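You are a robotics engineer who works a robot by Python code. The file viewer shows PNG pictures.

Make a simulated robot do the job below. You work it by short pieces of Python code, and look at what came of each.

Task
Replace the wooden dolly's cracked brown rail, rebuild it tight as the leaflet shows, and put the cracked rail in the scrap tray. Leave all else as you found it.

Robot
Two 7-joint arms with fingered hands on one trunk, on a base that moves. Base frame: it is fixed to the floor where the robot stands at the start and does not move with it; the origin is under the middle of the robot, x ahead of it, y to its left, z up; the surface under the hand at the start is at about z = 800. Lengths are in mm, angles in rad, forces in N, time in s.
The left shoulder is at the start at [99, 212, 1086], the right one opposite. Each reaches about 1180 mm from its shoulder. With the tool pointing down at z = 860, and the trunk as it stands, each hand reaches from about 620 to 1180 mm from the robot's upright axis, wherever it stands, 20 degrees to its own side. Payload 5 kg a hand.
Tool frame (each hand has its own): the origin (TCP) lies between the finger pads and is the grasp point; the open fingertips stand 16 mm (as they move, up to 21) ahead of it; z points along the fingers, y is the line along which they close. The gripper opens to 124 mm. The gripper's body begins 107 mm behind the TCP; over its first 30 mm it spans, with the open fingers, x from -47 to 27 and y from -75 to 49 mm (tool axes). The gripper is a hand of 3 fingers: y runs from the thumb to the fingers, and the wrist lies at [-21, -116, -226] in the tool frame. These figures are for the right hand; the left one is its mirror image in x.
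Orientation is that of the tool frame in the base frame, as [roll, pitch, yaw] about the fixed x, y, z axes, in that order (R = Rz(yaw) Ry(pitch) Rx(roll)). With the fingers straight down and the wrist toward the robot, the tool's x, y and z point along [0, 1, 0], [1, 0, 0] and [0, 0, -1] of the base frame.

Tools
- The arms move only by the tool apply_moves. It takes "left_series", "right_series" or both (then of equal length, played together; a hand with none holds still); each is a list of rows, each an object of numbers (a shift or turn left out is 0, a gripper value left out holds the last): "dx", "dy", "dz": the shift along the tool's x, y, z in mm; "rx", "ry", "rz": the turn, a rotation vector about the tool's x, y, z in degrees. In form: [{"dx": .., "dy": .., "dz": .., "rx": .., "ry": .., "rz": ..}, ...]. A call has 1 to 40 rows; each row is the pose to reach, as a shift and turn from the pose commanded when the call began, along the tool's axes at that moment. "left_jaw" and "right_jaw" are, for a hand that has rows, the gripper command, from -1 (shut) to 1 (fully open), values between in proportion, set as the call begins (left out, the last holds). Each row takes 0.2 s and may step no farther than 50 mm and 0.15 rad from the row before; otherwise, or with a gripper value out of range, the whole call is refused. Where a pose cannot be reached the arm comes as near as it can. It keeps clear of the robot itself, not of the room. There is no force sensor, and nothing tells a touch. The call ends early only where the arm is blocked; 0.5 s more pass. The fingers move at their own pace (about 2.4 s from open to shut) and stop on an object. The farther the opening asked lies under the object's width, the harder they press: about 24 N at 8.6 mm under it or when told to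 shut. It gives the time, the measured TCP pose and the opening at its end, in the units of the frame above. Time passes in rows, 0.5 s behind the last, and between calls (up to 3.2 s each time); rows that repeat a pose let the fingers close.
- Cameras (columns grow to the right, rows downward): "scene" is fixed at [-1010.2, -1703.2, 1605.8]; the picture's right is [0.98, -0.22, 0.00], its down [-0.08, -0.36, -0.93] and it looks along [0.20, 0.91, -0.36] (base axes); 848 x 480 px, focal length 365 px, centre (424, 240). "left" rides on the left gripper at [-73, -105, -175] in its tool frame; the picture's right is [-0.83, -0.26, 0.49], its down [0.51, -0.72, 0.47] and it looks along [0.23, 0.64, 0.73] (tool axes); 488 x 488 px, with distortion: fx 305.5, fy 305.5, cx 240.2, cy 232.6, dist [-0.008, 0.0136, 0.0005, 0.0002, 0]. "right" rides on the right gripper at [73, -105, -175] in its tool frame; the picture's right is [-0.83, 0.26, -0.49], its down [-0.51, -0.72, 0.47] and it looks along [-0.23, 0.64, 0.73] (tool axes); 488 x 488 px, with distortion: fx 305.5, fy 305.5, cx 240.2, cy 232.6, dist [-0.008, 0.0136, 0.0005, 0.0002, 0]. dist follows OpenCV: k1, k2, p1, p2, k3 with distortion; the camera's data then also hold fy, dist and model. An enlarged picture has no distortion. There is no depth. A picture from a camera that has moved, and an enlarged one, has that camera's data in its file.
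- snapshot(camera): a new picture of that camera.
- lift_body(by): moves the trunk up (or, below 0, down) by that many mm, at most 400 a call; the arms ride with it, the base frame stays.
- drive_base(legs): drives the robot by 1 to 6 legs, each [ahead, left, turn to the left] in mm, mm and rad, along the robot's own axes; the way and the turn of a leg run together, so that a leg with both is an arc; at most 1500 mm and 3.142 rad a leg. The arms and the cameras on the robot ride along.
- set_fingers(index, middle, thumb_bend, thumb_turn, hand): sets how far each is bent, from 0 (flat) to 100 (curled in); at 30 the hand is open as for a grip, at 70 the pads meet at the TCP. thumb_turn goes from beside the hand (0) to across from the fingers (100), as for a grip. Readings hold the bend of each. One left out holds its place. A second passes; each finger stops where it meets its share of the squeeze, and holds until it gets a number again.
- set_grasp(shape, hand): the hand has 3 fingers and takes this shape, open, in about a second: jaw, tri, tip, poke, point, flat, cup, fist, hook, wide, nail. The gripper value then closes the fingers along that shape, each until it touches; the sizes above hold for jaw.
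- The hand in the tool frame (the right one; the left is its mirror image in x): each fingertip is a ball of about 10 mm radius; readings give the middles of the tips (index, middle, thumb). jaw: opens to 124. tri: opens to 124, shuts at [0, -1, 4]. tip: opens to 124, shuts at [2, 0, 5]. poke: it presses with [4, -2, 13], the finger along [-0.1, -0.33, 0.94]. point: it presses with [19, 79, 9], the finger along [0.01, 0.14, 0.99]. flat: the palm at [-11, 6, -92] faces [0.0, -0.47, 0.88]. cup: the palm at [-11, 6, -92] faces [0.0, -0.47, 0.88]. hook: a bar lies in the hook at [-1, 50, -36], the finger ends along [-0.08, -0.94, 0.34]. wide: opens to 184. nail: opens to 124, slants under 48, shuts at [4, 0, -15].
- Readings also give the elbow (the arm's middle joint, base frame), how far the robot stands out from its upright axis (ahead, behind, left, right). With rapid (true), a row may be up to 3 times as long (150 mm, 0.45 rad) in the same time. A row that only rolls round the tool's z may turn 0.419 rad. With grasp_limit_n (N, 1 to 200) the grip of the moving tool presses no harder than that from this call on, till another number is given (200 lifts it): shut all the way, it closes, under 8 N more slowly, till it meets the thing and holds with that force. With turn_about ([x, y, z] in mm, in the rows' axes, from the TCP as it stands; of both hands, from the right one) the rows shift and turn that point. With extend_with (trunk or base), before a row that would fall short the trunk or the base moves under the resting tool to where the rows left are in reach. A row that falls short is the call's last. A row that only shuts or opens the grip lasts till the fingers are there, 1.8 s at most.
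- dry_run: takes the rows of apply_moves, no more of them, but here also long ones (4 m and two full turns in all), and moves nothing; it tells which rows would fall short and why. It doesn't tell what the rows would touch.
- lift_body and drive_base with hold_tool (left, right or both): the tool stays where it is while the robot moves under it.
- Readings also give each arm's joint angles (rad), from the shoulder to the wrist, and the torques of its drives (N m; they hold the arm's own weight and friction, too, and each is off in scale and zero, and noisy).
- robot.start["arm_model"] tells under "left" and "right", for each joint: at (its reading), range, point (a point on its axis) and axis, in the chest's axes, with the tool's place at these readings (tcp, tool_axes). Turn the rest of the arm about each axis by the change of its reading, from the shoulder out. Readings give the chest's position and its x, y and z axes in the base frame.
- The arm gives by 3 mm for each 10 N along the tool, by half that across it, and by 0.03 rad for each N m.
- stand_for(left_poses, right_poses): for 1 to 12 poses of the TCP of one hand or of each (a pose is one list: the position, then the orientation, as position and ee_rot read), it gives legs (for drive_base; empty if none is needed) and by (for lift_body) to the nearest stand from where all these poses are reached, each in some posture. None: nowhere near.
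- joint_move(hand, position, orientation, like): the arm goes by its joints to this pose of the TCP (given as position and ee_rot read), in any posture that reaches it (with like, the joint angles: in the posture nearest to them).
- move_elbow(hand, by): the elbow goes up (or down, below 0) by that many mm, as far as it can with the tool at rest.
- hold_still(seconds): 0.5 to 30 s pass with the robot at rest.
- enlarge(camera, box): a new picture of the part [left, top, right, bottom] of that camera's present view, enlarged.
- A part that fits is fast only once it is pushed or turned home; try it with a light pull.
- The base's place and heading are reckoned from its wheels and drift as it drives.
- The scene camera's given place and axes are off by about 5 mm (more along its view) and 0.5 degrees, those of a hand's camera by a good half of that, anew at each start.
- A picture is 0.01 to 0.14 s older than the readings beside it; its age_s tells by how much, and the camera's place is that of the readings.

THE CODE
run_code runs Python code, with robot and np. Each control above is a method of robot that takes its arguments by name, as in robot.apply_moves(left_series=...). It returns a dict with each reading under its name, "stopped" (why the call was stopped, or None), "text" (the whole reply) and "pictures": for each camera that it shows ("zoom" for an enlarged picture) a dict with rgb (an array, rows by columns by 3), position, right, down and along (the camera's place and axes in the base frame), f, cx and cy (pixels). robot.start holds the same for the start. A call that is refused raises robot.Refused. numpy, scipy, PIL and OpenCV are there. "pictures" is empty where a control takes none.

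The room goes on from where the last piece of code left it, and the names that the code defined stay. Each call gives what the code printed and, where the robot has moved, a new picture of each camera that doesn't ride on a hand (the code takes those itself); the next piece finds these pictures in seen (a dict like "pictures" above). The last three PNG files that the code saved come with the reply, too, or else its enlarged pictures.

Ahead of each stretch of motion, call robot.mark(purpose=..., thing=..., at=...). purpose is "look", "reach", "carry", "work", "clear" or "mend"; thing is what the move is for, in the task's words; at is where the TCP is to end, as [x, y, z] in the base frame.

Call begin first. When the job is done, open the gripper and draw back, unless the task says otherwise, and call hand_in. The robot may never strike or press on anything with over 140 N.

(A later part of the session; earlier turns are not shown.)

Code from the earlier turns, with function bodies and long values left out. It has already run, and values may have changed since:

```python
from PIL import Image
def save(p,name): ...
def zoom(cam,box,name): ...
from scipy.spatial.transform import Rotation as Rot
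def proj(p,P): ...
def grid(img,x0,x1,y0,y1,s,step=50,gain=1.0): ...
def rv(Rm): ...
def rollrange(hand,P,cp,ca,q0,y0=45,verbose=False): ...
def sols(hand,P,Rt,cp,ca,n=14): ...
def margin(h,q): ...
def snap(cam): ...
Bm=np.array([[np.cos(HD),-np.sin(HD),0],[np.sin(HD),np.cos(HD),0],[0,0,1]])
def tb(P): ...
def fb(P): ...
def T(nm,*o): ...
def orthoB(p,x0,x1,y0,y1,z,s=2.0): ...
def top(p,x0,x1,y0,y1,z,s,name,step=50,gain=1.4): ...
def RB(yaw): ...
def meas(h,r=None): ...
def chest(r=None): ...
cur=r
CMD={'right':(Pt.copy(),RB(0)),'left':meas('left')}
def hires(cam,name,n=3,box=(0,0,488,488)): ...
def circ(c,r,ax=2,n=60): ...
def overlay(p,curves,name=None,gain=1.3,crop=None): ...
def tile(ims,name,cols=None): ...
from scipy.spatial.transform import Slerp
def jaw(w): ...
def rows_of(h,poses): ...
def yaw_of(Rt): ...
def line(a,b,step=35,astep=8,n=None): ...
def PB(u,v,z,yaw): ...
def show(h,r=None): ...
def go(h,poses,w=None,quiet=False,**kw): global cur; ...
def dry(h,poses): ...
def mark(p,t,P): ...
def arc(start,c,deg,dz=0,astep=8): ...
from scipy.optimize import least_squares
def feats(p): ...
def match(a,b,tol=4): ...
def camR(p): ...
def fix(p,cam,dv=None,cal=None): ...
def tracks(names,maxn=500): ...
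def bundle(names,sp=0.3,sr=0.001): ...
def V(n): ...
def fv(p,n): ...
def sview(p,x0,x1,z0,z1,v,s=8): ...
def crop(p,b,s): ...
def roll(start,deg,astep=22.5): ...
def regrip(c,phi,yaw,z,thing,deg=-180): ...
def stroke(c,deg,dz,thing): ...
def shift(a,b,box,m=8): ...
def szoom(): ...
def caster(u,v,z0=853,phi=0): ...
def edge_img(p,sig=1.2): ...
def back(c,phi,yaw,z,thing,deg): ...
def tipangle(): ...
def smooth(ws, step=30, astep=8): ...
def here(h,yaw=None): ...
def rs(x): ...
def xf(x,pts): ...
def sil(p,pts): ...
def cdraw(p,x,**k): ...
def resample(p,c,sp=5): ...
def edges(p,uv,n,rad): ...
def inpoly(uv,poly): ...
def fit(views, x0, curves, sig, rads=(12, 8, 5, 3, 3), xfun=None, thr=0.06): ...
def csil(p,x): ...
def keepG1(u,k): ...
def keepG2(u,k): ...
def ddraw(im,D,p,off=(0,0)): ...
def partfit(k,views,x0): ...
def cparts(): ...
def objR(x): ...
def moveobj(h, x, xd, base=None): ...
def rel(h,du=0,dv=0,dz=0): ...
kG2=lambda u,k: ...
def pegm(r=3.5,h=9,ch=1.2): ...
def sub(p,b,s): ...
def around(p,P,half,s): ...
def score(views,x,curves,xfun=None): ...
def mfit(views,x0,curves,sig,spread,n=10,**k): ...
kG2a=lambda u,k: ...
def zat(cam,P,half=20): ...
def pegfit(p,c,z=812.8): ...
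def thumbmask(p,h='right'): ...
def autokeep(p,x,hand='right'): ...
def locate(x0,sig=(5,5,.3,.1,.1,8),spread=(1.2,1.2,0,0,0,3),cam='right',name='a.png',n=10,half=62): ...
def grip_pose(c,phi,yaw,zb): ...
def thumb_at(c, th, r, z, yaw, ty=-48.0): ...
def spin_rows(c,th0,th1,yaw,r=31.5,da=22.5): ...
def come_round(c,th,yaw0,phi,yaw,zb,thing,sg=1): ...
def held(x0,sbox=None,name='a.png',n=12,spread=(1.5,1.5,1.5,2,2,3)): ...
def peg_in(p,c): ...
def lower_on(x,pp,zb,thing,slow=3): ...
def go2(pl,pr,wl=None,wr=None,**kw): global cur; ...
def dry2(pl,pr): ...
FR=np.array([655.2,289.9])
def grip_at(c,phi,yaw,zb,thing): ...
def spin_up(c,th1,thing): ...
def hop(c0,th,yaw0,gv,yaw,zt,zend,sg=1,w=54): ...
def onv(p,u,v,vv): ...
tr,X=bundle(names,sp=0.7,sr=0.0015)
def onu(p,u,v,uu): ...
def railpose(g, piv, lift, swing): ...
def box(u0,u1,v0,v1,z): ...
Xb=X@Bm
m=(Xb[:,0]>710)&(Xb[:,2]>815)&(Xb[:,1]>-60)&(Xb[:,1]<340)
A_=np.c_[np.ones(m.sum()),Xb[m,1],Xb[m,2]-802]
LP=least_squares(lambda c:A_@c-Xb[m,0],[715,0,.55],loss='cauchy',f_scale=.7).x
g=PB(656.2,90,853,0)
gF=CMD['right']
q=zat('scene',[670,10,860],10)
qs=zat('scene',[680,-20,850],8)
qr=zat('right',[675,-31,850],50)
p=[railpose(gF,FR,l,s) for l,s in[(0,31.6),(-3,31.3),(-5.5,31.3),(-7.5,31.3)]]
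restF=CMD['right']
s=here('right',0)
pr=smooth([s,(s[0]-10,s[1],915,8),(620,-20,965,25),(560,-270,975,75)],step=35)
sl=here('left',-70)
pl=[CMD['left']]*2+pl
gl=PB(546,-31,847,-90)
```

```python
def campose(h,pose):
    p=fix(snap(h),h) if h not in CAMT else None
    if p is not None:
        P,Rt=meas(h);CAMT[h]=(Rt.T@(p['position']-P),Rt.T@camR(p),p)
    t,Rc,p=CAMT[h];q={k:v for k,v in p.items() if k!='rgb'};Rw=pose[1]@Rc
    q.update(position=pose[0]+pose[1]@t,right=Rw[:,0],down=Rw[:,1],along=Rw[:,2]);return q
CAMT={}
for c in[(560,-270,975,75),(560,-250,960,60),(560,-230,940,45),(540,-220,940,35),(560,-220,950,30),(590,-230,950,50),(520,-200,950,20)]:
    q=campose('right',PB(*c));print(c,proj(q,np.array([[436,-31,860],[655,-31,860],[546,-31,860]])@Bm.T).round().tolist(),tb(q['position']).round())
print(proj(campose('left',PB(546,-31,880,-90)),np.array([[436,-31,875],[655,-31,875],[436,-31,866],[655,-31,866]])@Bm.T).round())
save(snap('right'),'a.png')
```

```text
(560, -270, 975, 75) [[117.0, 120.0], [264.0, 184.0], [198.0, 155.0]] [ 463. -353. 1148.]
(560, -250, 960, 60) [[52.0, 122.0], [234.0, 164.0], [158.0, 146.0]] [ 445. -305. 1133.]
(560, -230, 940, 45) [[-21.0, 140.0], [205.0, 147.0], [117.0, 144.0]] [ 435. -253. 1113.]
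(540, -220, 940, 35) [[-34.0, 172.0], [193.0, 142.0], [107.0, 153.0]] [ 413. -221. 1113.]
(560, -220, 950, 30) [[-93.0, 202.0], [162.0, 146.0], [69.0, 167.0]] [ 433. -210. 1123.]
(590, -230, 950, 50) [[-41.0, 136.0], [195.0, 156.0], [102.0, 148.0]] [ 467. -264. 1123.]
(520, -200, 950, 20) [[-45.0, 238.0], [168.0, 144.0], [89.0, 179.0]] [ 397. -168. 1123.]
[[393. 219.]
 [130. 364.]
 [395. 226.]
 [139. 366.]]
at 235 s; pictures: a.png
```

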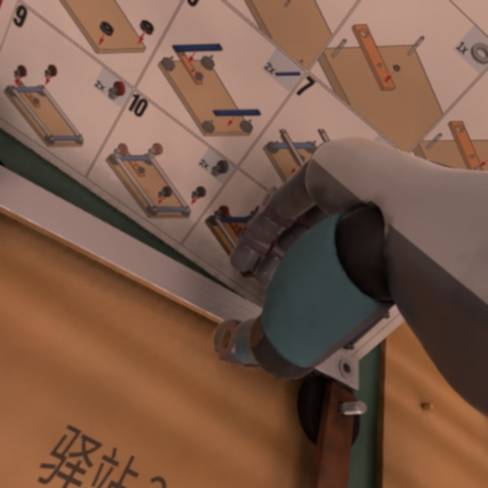

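```python
pr=smooth([s,(s[0]-10,s[1],915,8),(620,-20,965,25),(560,-250,960,60)],step=35)
if dry2(pl+line(pl[-1],gl),pr):
    mark('reach','cracked brown rail',gl[0])
    go2(pl,pr,wl=46)
    print(tb(cur['left_elbow']),cur['left_joint angles'])
    H=hires('left','L5',4);Image.fromarray(H['rgb']).resize((976,976)).save('a.png')
    H=hires('right','R10',4);Image.fromarray(H['rgb']).resize((976,976)).save('b.png')
    top(V('L5'),390,710,-100,60,846.5,3,'c.png',step=20,gain=1.6)
```

```text
every row is in reach
left fingertips at the last pose, as now bent (base frame): [[500.0, -207.0, 841.0], [523.0, -212.0, 841.0], [527.0, -141.0, 843.0]]
right fingertips at the last pose, as now bent (base frame): [[488.0, -363.0, 955.0], [504.0, -380.0, 955.0], [452.0, -410.0, 957.0]]
left t 239.8 P [545.99 -31.34 892.7 ] yaw -90.1 dP [-0.01 -0.34 -2.3 ] dR [ 0.15  0.11 -0.11] w 45.3 bend [55.0, 55.0, 55.0, 100.0] stop None
right t 239.8 P [ 558.71 -251.74  959.5 ] yaw 59.9 dP [-1.29 -1.74 -0.5 ] dR [ 0.02 -0.14 -0.06] w 38.7 bend [57.0, 58.0, 57.0, 100.0] stop None
[366.3  431.92 938.  ] [1.822, 0.26, -0.986, 1.59, 1.44, -1.436, -0.396]
at 240 s; pictures: scene, a.png, b.png, c.png
```

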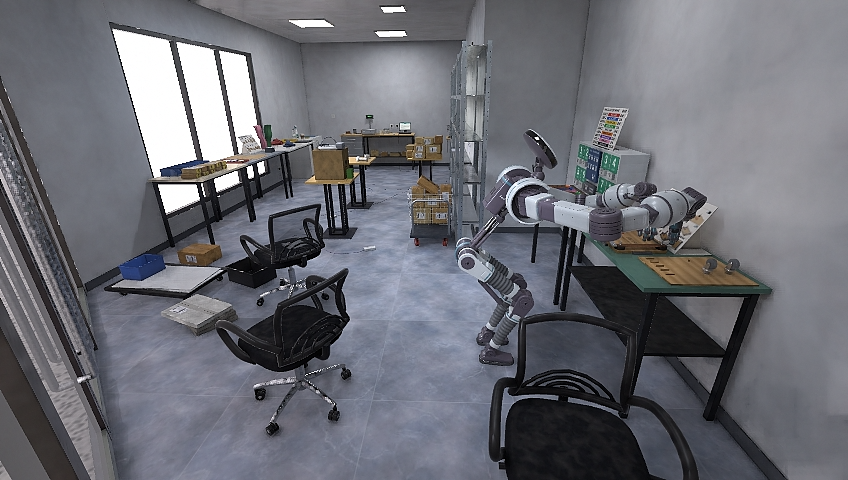

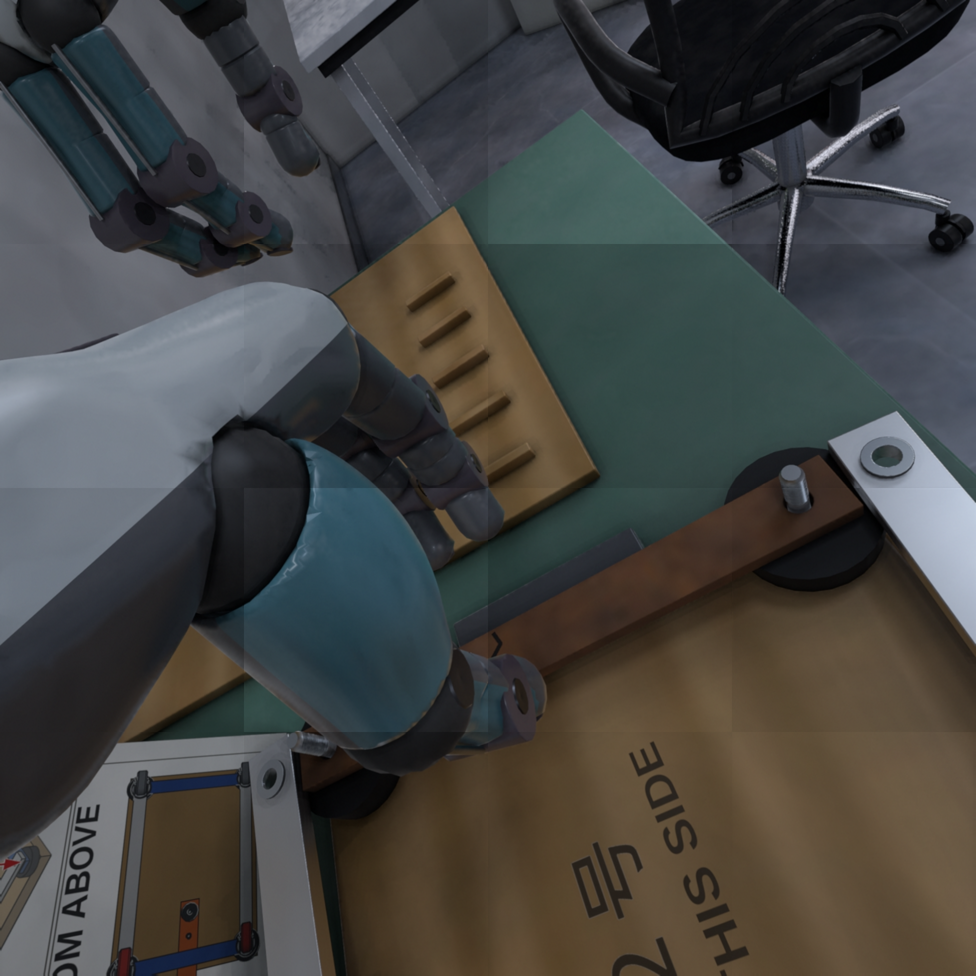

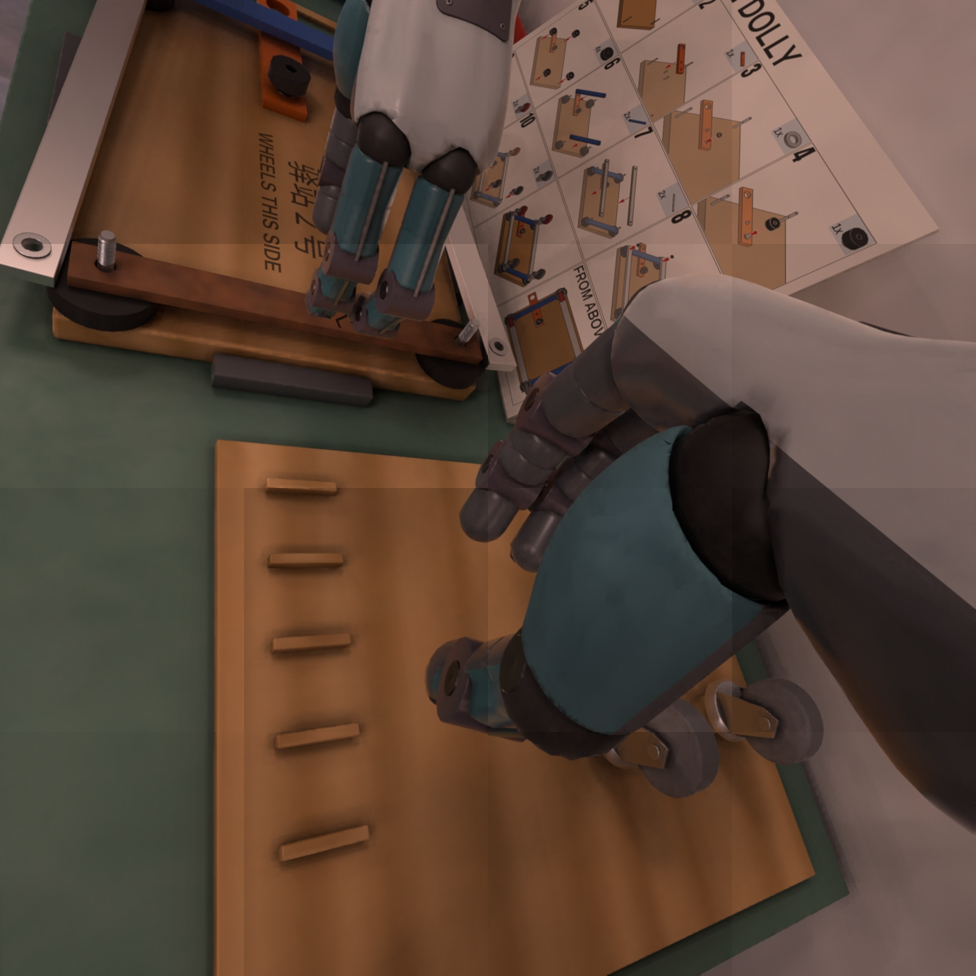

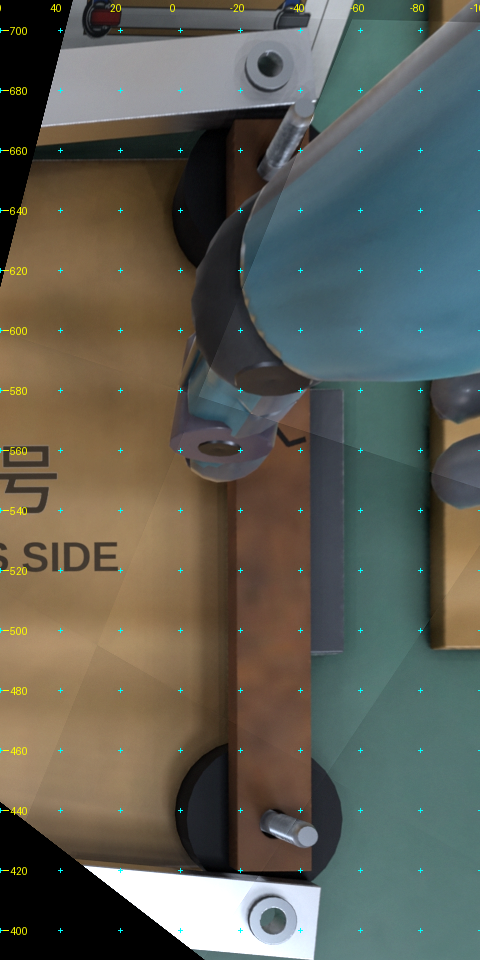

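```python
gl=PB(544,-31,848,-90)
mark('reach','cracked brown rail',gl[0])
cur=robot.move_elbow(hand='left',by=100);print(cur['stopped'],tb(cur['left_elbow']),cur['left_joint angles']);show('left')
go('left',line(CMD['left'],gl,step=12),w=42)
print(tb(cur['left_elbow']))
go('left',[gl],w=0);print(cur['left_fingertips'])
save(zat('right',[546,-31,850],130),'a.png');save(snap('left'),'b.png')
```

```text
None [ 377.68  479.22 1033.1 ] [2.058, 0.36, -1.319, 1.59, 1.681, -1.173, -0.393]
left t 241.1 P [545.39 -32.54 893.  ] yaw -90.1 dP [-0.61 -1.54 -2.  ] dR [ 0.03  0.06 -0.11] w 45.3 bend [55.0, 55.0, 55.0, 100.0] stop None
left t 243.0 P [544.28 -30.77 847.5 ] yaw -90.1 dP [ 0.28  0.23 -0.5 ] dR [ 0.03  0.06 -0.11] w 43.4 bend [57.0, 56.0, 55.0, 100.0] stop None
[ 372.11  479.14 1007.8 ]
left t 244.7 P [544.32 -30.55 847.3 ] yaw -90.1 dP [ 0.32  0.45 -0.7 ] dR [ 0.03  0.06 -0.11] w 23.1 bend [65.0, 65.0, 62.0, 100.0] stop None
[[-9.3, 17.4, 3.6], [16.0, 17.3, 4.3], [0.3, -21.7, 2.4]]
at 245 s; pictures: scene, a.png, b.png
```

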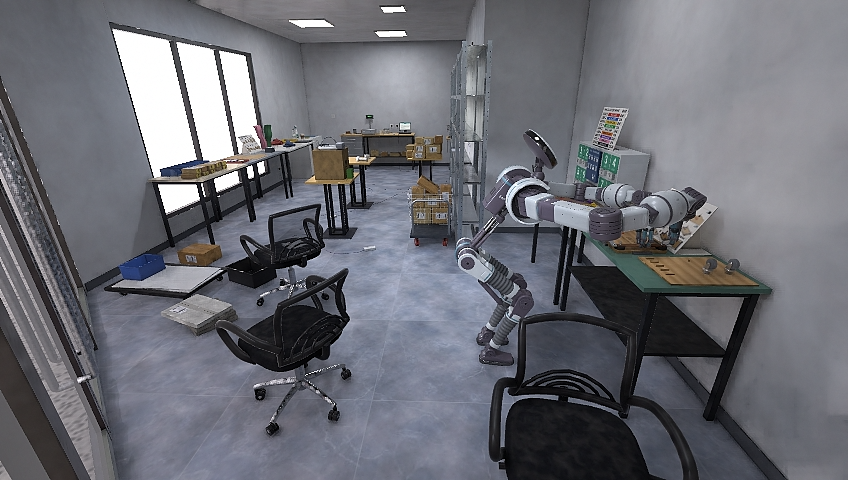

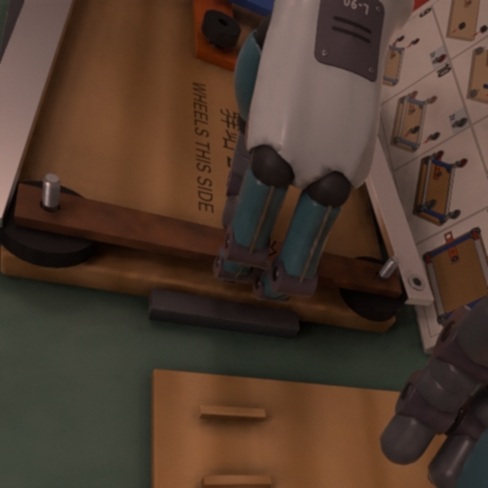

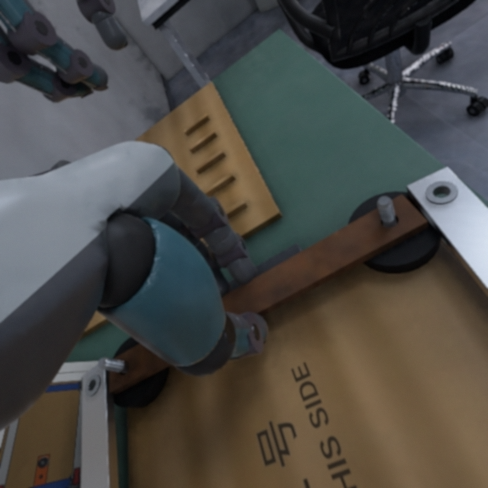

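```python
p=[rel('left',0,0,z) for z in(3,7,12,17,22,27,33,41,50)]
mark('work','cracked brown rail',p[-1][0]);go('left',p);print(cur['left_fingertips'])
save(zat('right',[546,-31,860],130),'a.png');save(snap('left'),'b.png')
L3=V('L3');L4=V('L4');R7=V('R7');R4=V('R4')
im1=grid(orthoB(L4,740,920,320,700,836,2),740,920,320,700,2,20,1.5);im2=grid(orthoB(R7,740,920,320,700,836,2),740,920,320,700,2,20,1.5)
tile([im1,im2],'c.png',1)
```

```text
left t 247.0 P [542.18 -32.59 898.6 ] yaw -90.1 dP [-1.82 -1.59  0.6 ] dR [ 0.03  0.06 -0.11] w 0.0 bend [69.0, 70.0, 70.0, 100.0] stop None
[[-8.9, 9.7, 5.1], [15.2, 7.2, 5.3], [0.0, -11.7, 3.6]]
at 247 s; pictures: scene, a.png, b.png, c.png
```

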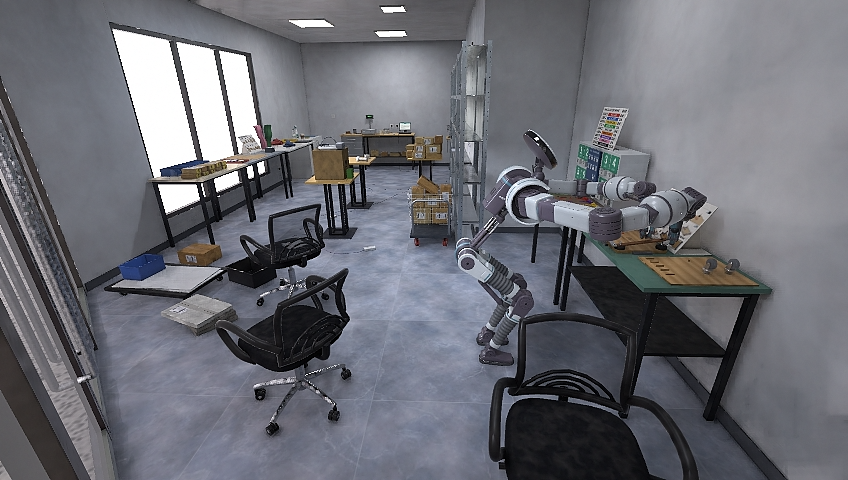

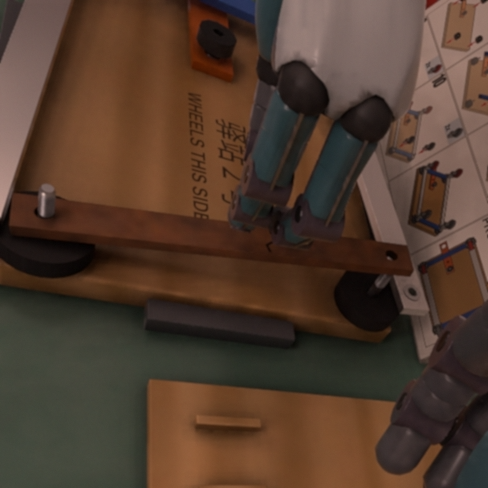

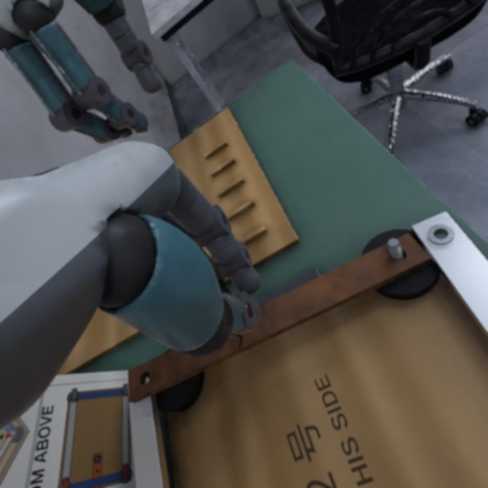

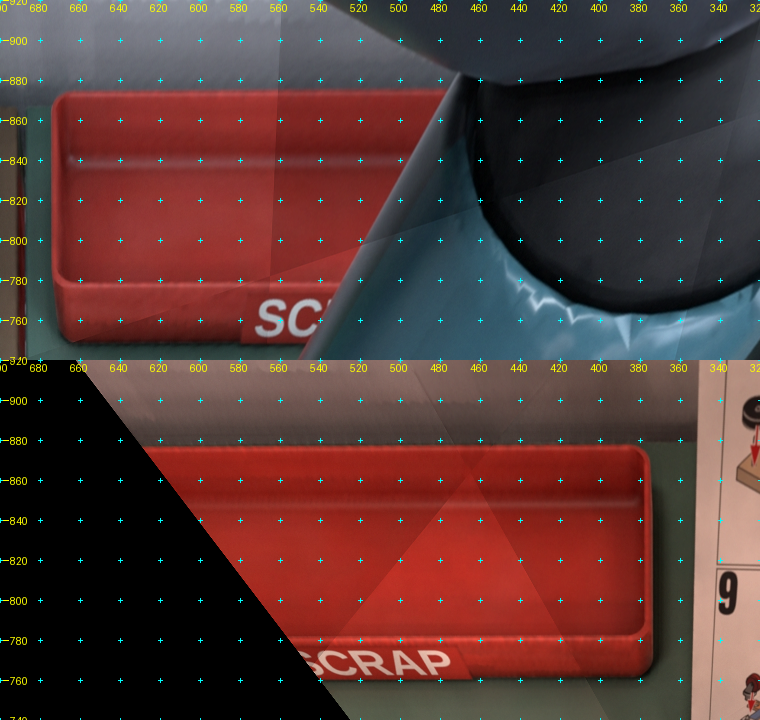

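```python
a1=zat('right',[436,-31,850],32);a2=zat('right',[655,-31,860],30);a3=zat('left',[436,-31,850],45);a4=zat('left',[655,-31,865],45)
tile([overlay(q,[],gain=1.7) for q in(a1,a2,a3,a4)],'a.png',2)
save(zat('scene',[546,-31,850],26),'b.png')
```

```text
at 247 s; pictures: a.png, b.png
```

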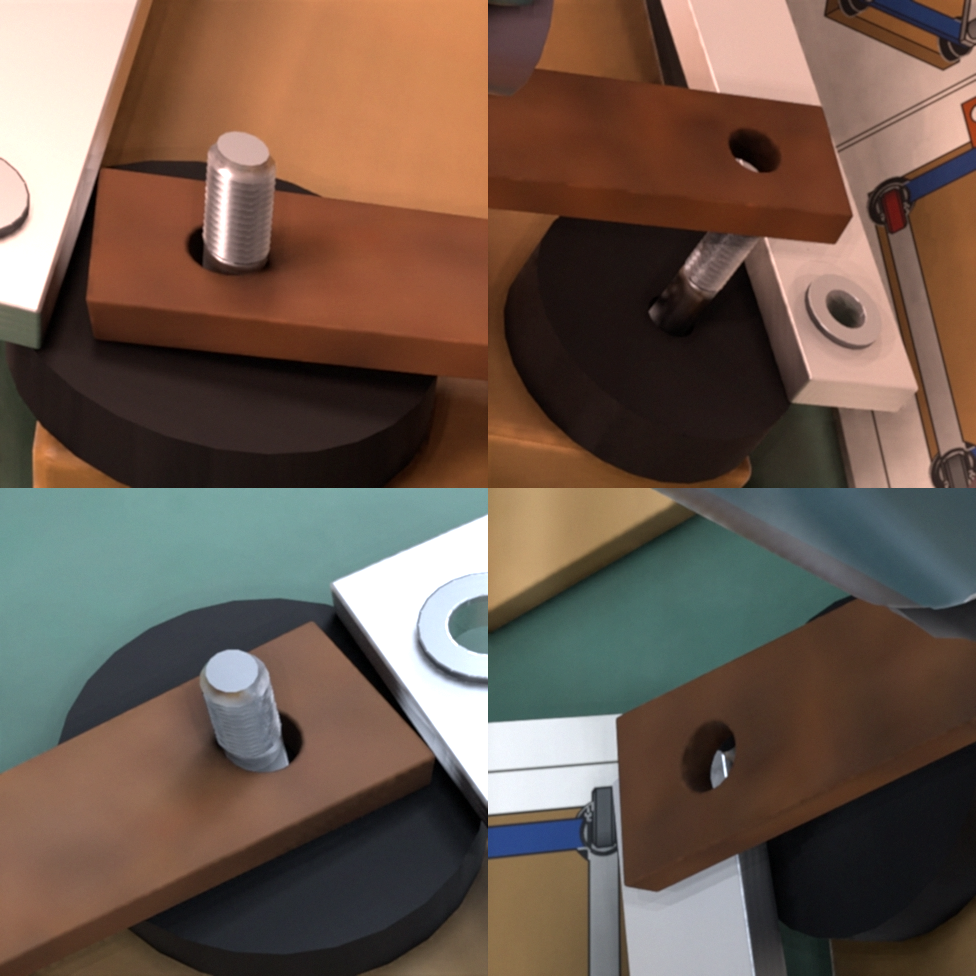

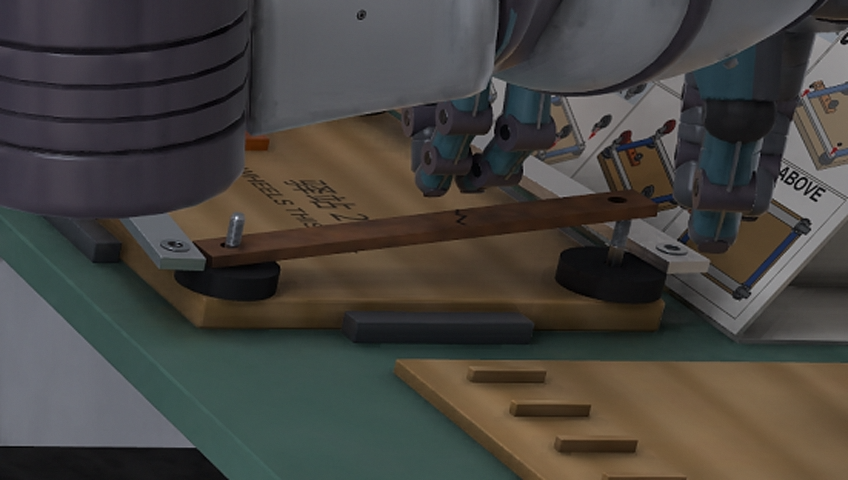

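```python
hires('left','L6',3);hires('right','R11',3)
names=['R2','L2','R3','R4','R7','R8','L3','L4','R9','L5','R10','L6','R11']
tr,X=bundle(names,sp=0.7,sr=0.0015)
a1,a2,a3,a4=fv(a1,'R11'),fv(a2,'R11'),fv(a3,'L6'),fv(a4,'L6')
T('near stud top',(a1,243,150),(a3,233,182))
T('near corner R',(a1,88,302),(a3,314,134));T('near corner L',(a1,100,169),(a3,433,266))
T('far hole',(a2,266,150),(a4,221,268));T('far corner R',(a2,363,215),(a4,129,229));T('far corner L',(a2,335,107),(a4,137,397))
```

```text
tracks 1015 median px 0.38
R [-0.22  1.38  0.27  0.03 -0.06 -0.25] +- [0.76 0.76 0.99 0.05 0.05 0.05]
L [-1.65 -1.13  0.91  0.05  0.15  0.07] +- [0.8  0.78 1.02 0.06 0.06 0.06]
R2 [-0.08 -1.54  0.03  0.    0.02  0.07] 576
L2 [ 0.69  0.27 -0.51 -0.08  0.06  0.02] 575
R3 [-0.19  0.14  0.37 -0.01  0.02 -0.01] 509
R4 [-0.26 -0.1  -1.09  0.08 -0.02  0.02] 144
R7 [ 0.07  0.37  0.51  0.02 -0.09  0.02] 202
R8 [ 0.35  0.11  1.09  0.1  -0.29  0.05] 415
L3 [-0.29 -0.07  0.21  0.01 -0.   -0.03] 133
L4 [ 0.27 -0.47  0.31 -0.03 -0.04  0.01] 222
R9 [-0.13  0.14 -2.2  -0.04  0.36 -0.11] 319
L5 [-0.13  0.31 -0.99  0.07 -0.02 -0.03] 140
R10 [-0.89 -0.2   0.94 -0.07 -0.09  0.03] 331
L6 [ 0.12  0.62  1.06 -0.08 -0.02  0.01] 145
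R11 [ 0.48  0.45  0.19 -0.04  0.03 -0.03] 259
near stud top [434.88 -30.84 866.42] [0.4, 0.4]
near corner R [418.62 -42.53 843.83] [0.4, 0.4]
near corner L [417.98 -18.27 844.35] [0.2, 0.2]
far hole [652.19 -24.07 874.48] [0.2, 0.2]
far corner R [667.99 -35.95 876.61] [0.1, 0.1]
far corner L [667.85 -11.47 876.41] [0.3, 0.3]
at 247 s; pictures: 527_zoom.png, 528_zoom.png, 529_zoom.png
```

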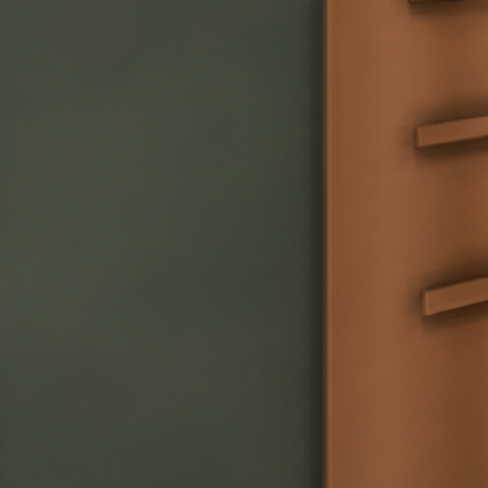

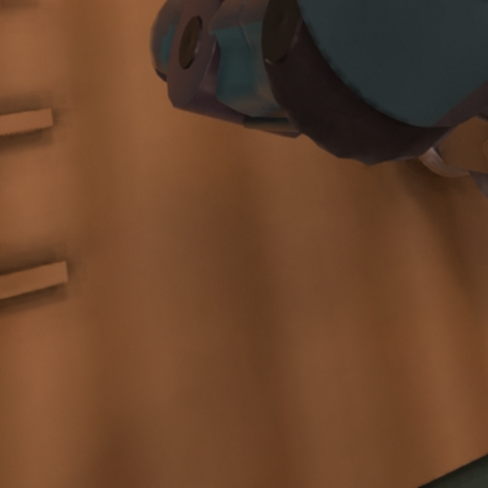

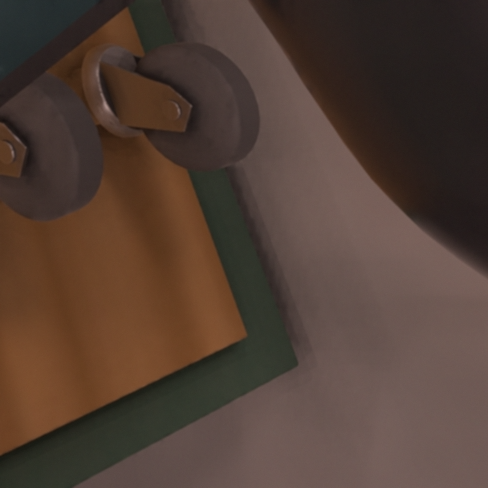

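```python
def PT(u,v,z,yaw,pitch=0,rollu=0):
    # pitch: +u end raised (deg); rollu: about the u axis
    Q=Bm@(Rot.from_euler('z',yaw+90,degrees=True)*Rot.from_euler('y',-pitch,degrees=True)*Rot.from_euler('x',rollu,degrees=True)).as_matrix()@Bm.T
    return (fb([u,v,z]),Q@RB(-90))
g2=PT(484.6,-28.4,852.3,-88.5,7.4)
pre=PT(482,-28.4,880,-88.5,7.4)
mark('mend','cracked brown rail',g2[0])
go('left',line(CMD['left'],pre,n=5)+line(pre,g2,step=10),w=44)
q=zat('right',[485,-31,850],50);save(q,'c.png')
go('left',[g2],w=0);print(cur['left_fingertips'])
save(zat('scene',[546,-31,850],26),'b.png')
a1=zat('right',[436,-31,850],32);a3=zat('left',[436,-31,850],45);a2=zat('right',[655,-31,860],30);a5=zat('left',[490,-31,850],60)
tile([overlay(q,[],gain=1.7) for q in(a1,a2,a3,a5)],'a.png',2)
```

```text
left t 249.1 P [484.84 -29.57 852.2 ] yaw -88.6 dP [ 0.24 -1.17 -0.1 ] dR [ 0.03  0.12 -0.06] w 43.8 bend [56.0, 56.0, 57.0, 100.0] stop None
left t 250.6 P [484.46 -30.09 852.6 ] yaw -88.6 dP [-0.14 -1.69  0.3 ] dR [ 0.03  0.12 -0.06] w 21.2 bend [63.0, 63.0, 62.0, 100.0] stop None
[[-8.4, 19.2, 6.4], [16.1, 19.4, 4.8], [0.8, -24.1, 3.7]]
at 251 s; pictures: scene, c.png, b.png, a.png
```

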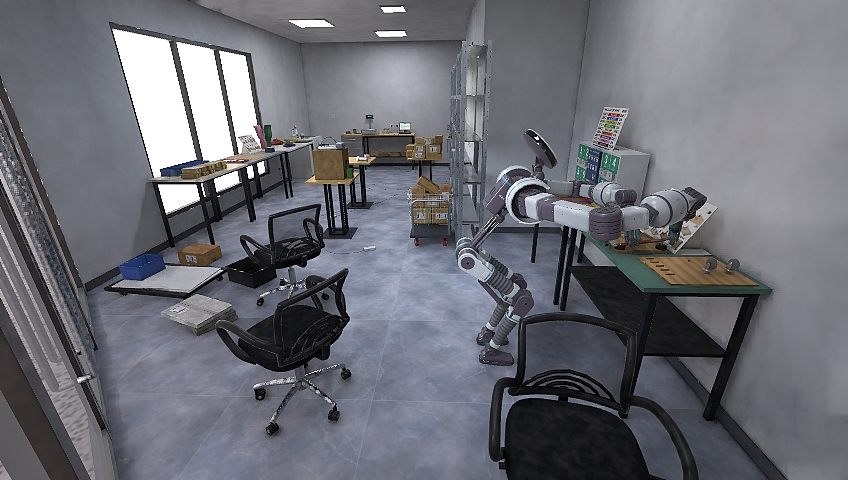

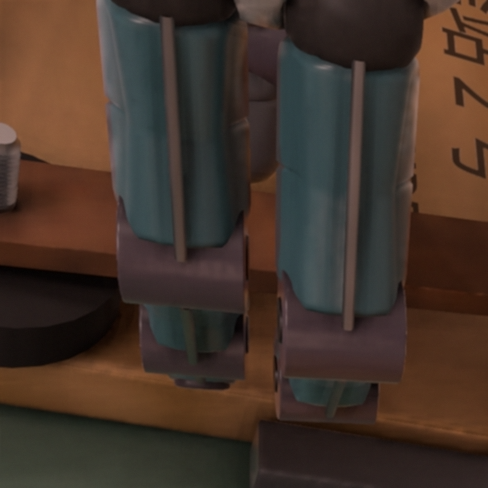

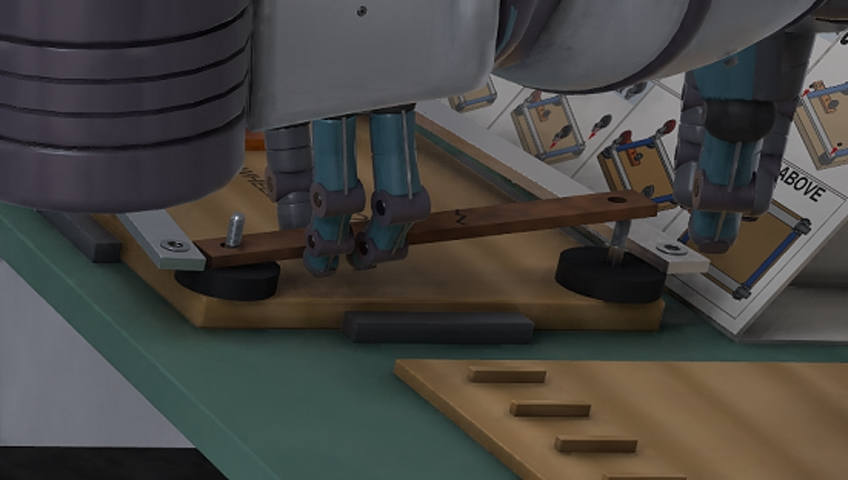

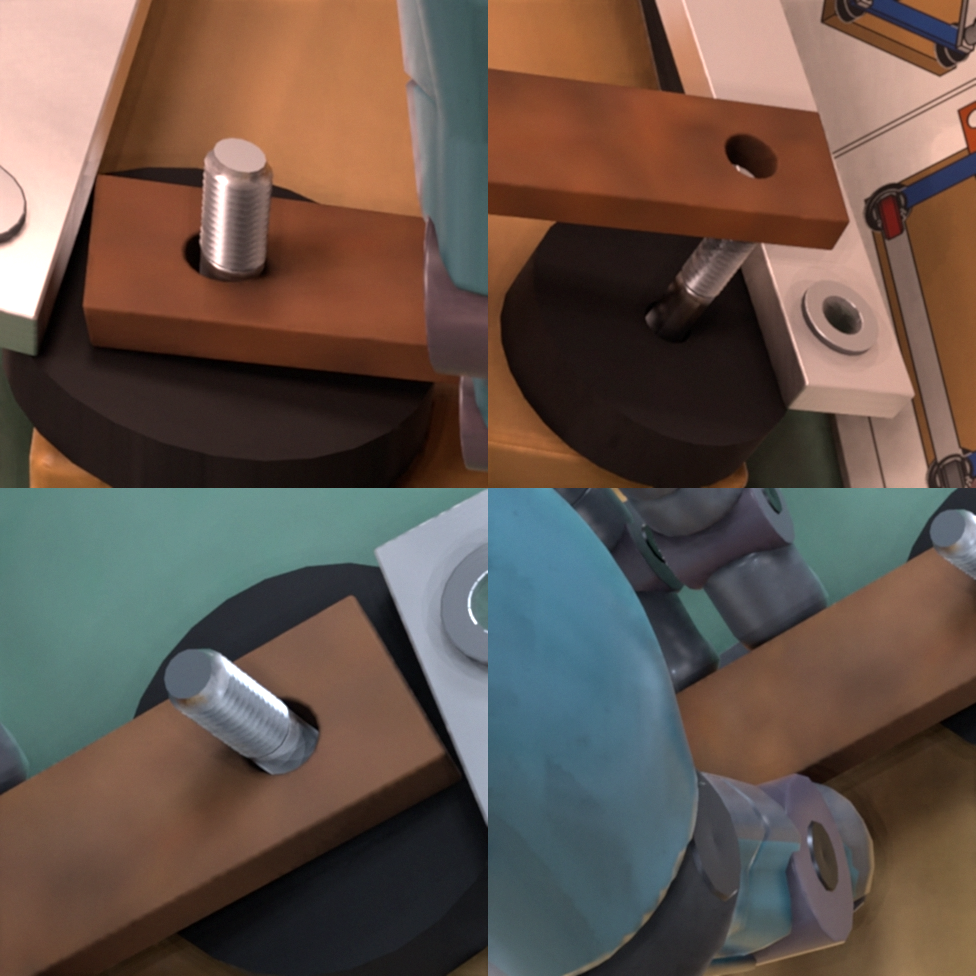

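```python
def about(base,c,rot,d):
    Q=Bm@rot.as_matrix()@Bm.T;c=fb(c);return (c+Q@(base[0]-c)+fb(d),Q@base[1])
hc=[434,-30.6,842]
def lf(z): return about(g2,hc,Rot.from_euler('y',5.9*min(z,34)/34,degrees=True),[min(1.1,z*0.4),0,z])
p=[lf(z) for z in(2,5,8,11,14,17)]
mark('mend','cracked brown rail',lf(45)[0]);go('left',p);print(cur['left_fingertips'])
a1=zat('right',[436,-31,850],32);a3=zat('left',[436,-31,860],45);a2=zat('right',[655,-31,860],30);a5=zat('left',[490,-31,865],60)
tile([overlay(q,[],gain=1.7) for q in(a1,a2,a3,a5)],'a.png',2)
```

```text
left t 252.2 P [486.01 -30.08 865.3 ] yaw -88.6 dP [-0.15 -1.68 -1.38] dR [-0.16 -0.25 -0.07] w 19.0 bend [65.0, 65.0, 63.0, 100.0] stop None
[[-7.7, 18.5, 5.2], [15.0, 18.1, 4.6], [-0.2, -20.8, 3.3]]
at 252 s; pictures: scene, a.png
```

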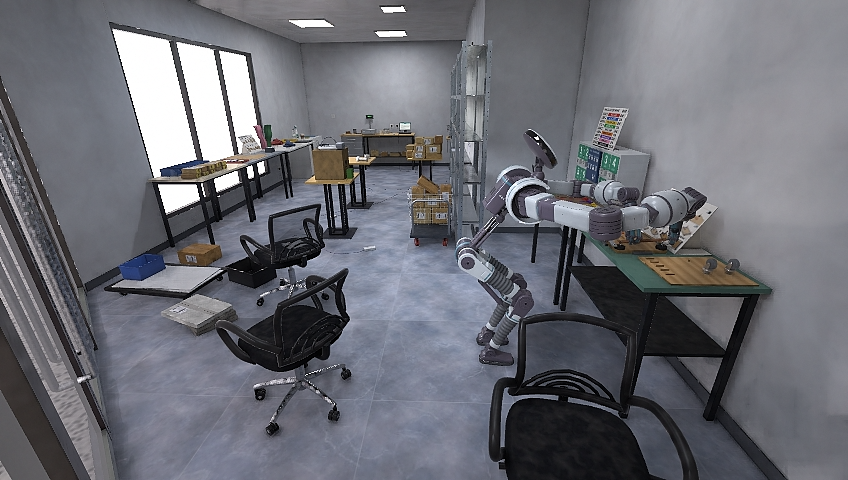

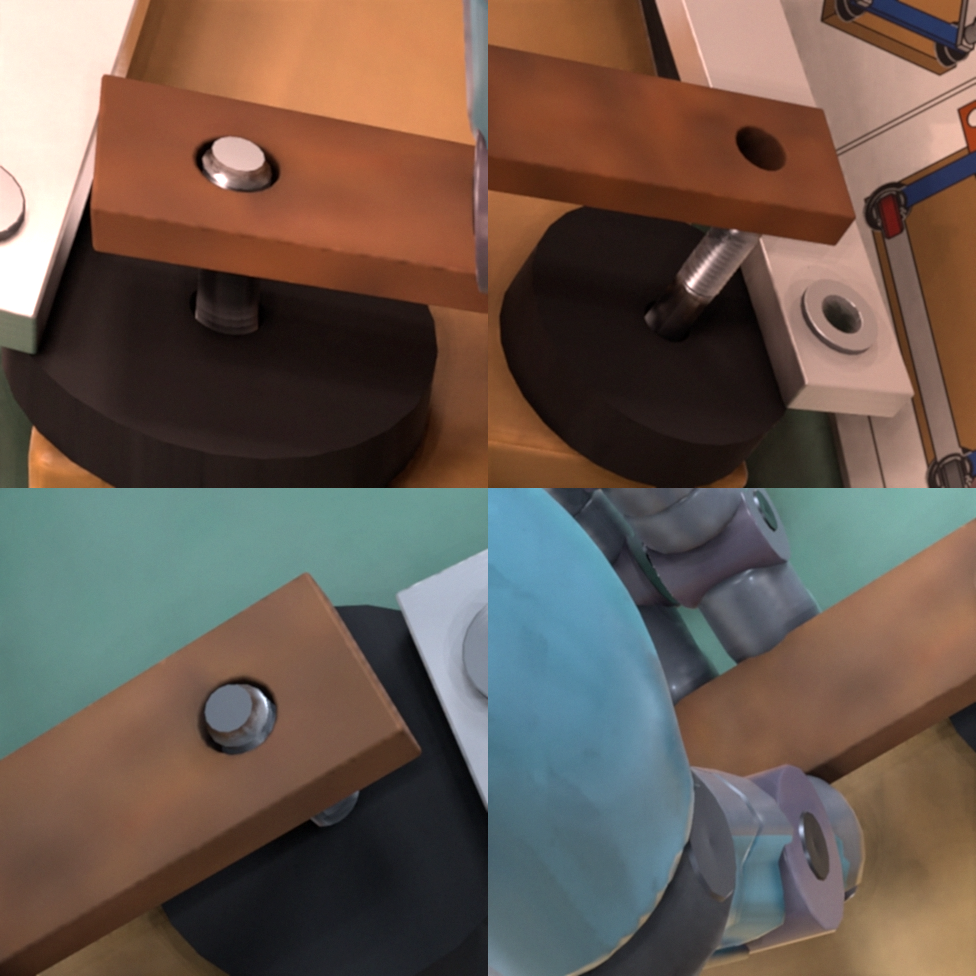

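```python
def lf(z): return about(g2,hc,Rot.from_euler('y',(2.95+min(z-17,20)/20*1.5),degrees=True),[1.1,0,z])
p=[lf(z) for z in(20,24,28,33,40,48,56)]
mark('mend','cracked brown rail',p[-1][0]);go('left',p);print(cur['left_fingertips'])
save(zat('scene',[546,-31,870],26),'b.png');save(zat('right',[546,-31,870],135),'a.png')
```

```text
left t 254.0 P [485.75 -29.11 903.6 ] yaw -88.6 dP [-0.6  -0.71 -0.74] dR [ 0.32 -0.13 -0.1 ] w 19.1 bend [65.0, 64.0, 63.0, 100.0] stop None
[[-7.7, 18.5, 5.2], [15.0, 18.1, 4.6], [-0.2, -20.8, 3.3]]
at 254 s; pictures: scene, b.png, a.png
```

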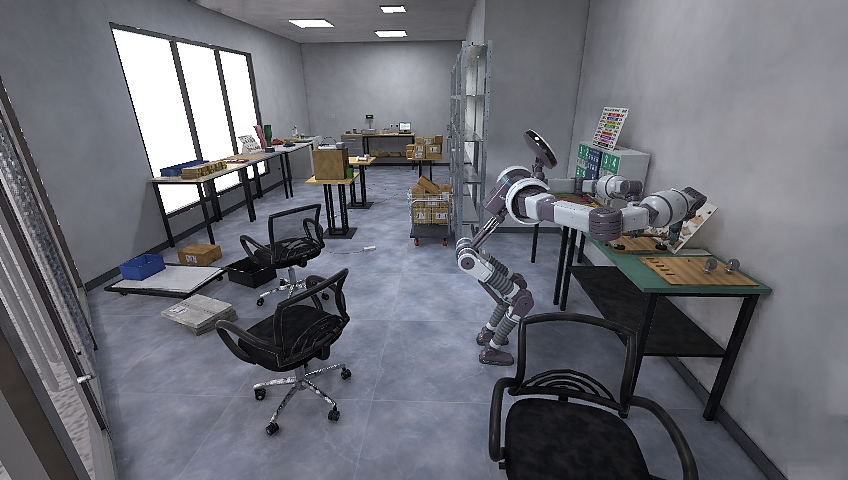

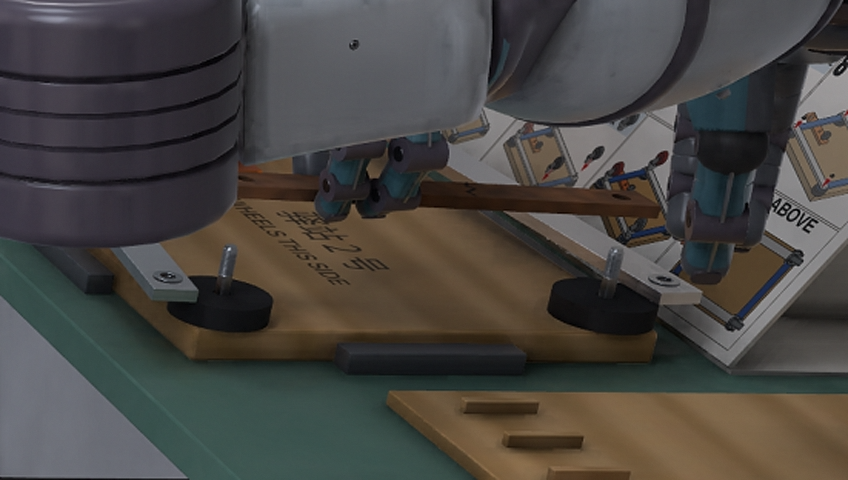

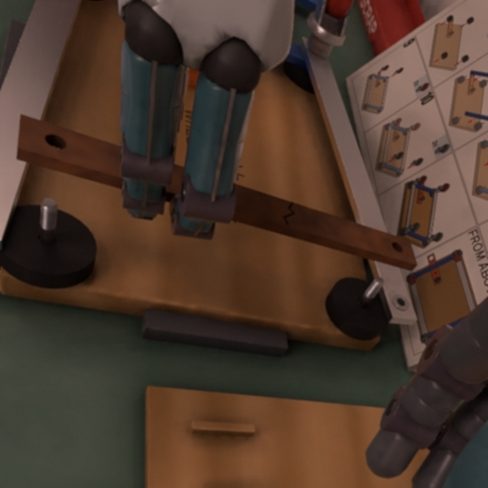

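```python
q=zat('right',[546,-31,870],135);save(q,'a.png');print(robot.snapshot(camera='left').get('time'))
ql=fix(snap('left'),'left');save(ql,'b.png')
for uv in[(56,141),(398,246)]: print(onv(q,*uv,-30 if uv[0]<100 else -24))
```

```text
None
[435.78 -30.   907.53]
[653.72 -24.   897.56]
at 254 s; pictures: a.png, b.png
```

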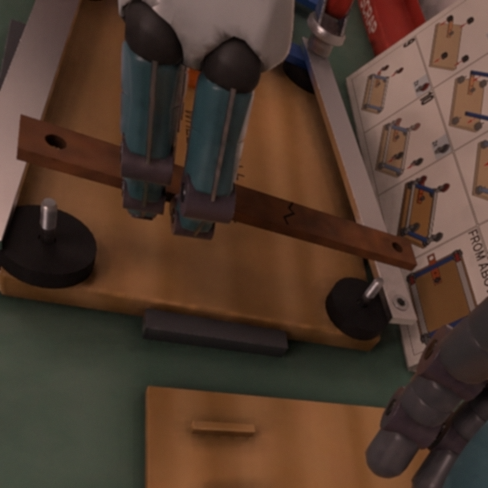

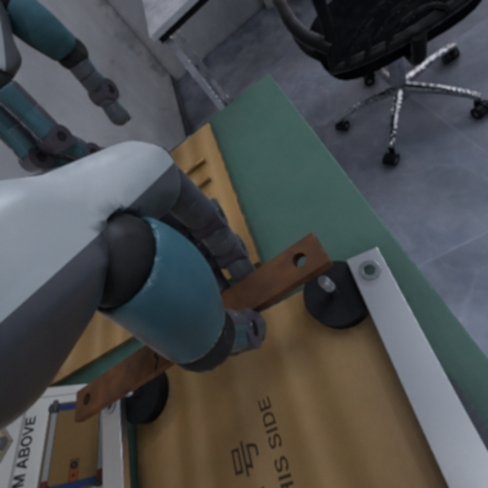

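```python
def with_rel(ps,Rrel0,Rrel1):
    sl=Slerp([0,1],Rot.from_matrix([Rrel0,Rrel1]));return [(P,Rt@sl((i+1)/len(ps)).as_matrix()) for i,(P,Rt) in enumerate(ps)]
s=here('left',-88);Rrel=RB(s[3]).T@CMD['left'][1]
full=with_rel(smooth([s,(488,-20,1005,-88),(520,250,1020,-60),(640,450,1010,-15),(800,463,960,0),(825,463,915,0),(825,463,890,0)],step=28,astep=7),Rrel,Rrel)
print(len(full));dry('left',full)
k=8;print(tb(full[k-1][0]))
mark('carry','cracked brown rail',fb([825,463,836]));go('left',full[:k])
save(snap('left'),'a.png')
```

```text
29
every row is in reach
left fingertips at the last pose, as now bent (base frame): [[933.0, 214.0, 884.0], [939.0, 236.0, 885.0], [898.0, 232.0, 886.0]]
[ 505.04  123.74 1012.99]
left t 256.1 P [ 505.56  121.93 1010.9 ] yaw -73.3 dP [ 0.53 -1.81 -2.09] dR [-0.13  0.35 -0.17] w 18.8 bend [65.0, 64.0, 63.0, 100.0] stop None
at 256 s; pictures: scene, a.png
```

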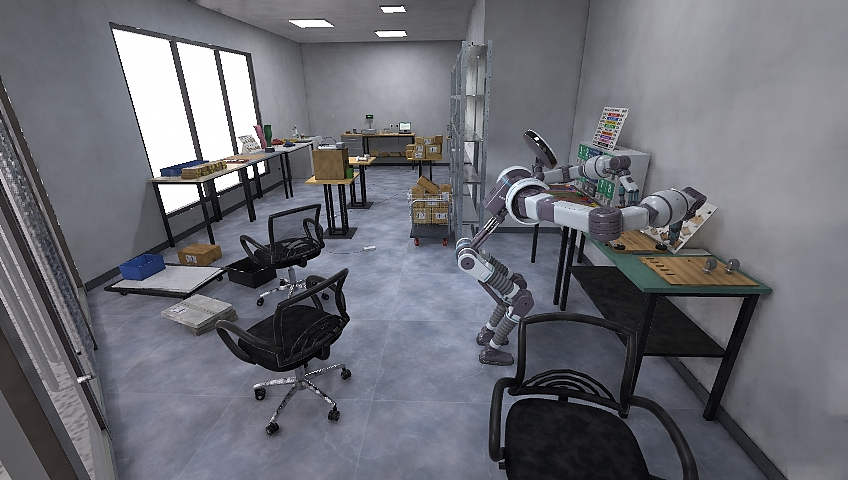

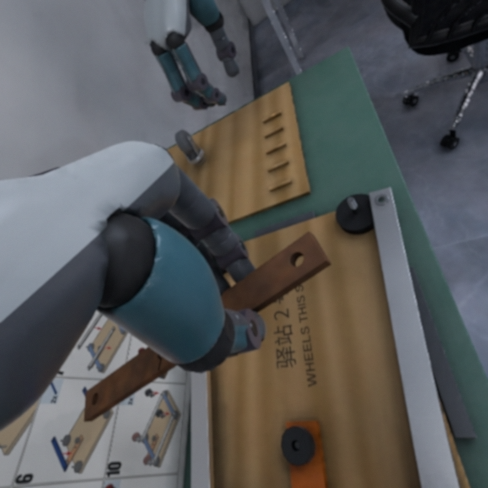

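```python
go('left',full[k:-1])
ql=fix(snap('left'),'left');save(ql,'a.png')
qs=zat('scene',[825,520,870],22);save(qs,'b.png')
top(ql,740,920,320,700,836,2,'c.png',step=20,gain=1.5)
```

```text
left t 260.9 P [823.11 460.61 915.5 ] yaw -0.1 dP [ 1.2  -2.39 -1.89] dR [-0.09  0.03 -0.1 ] w 18.0 bend [64.0, 65.0, 63.0, 100.0] stop None
at 261 s; pictures: scene, a.png, b.png, c.png
```

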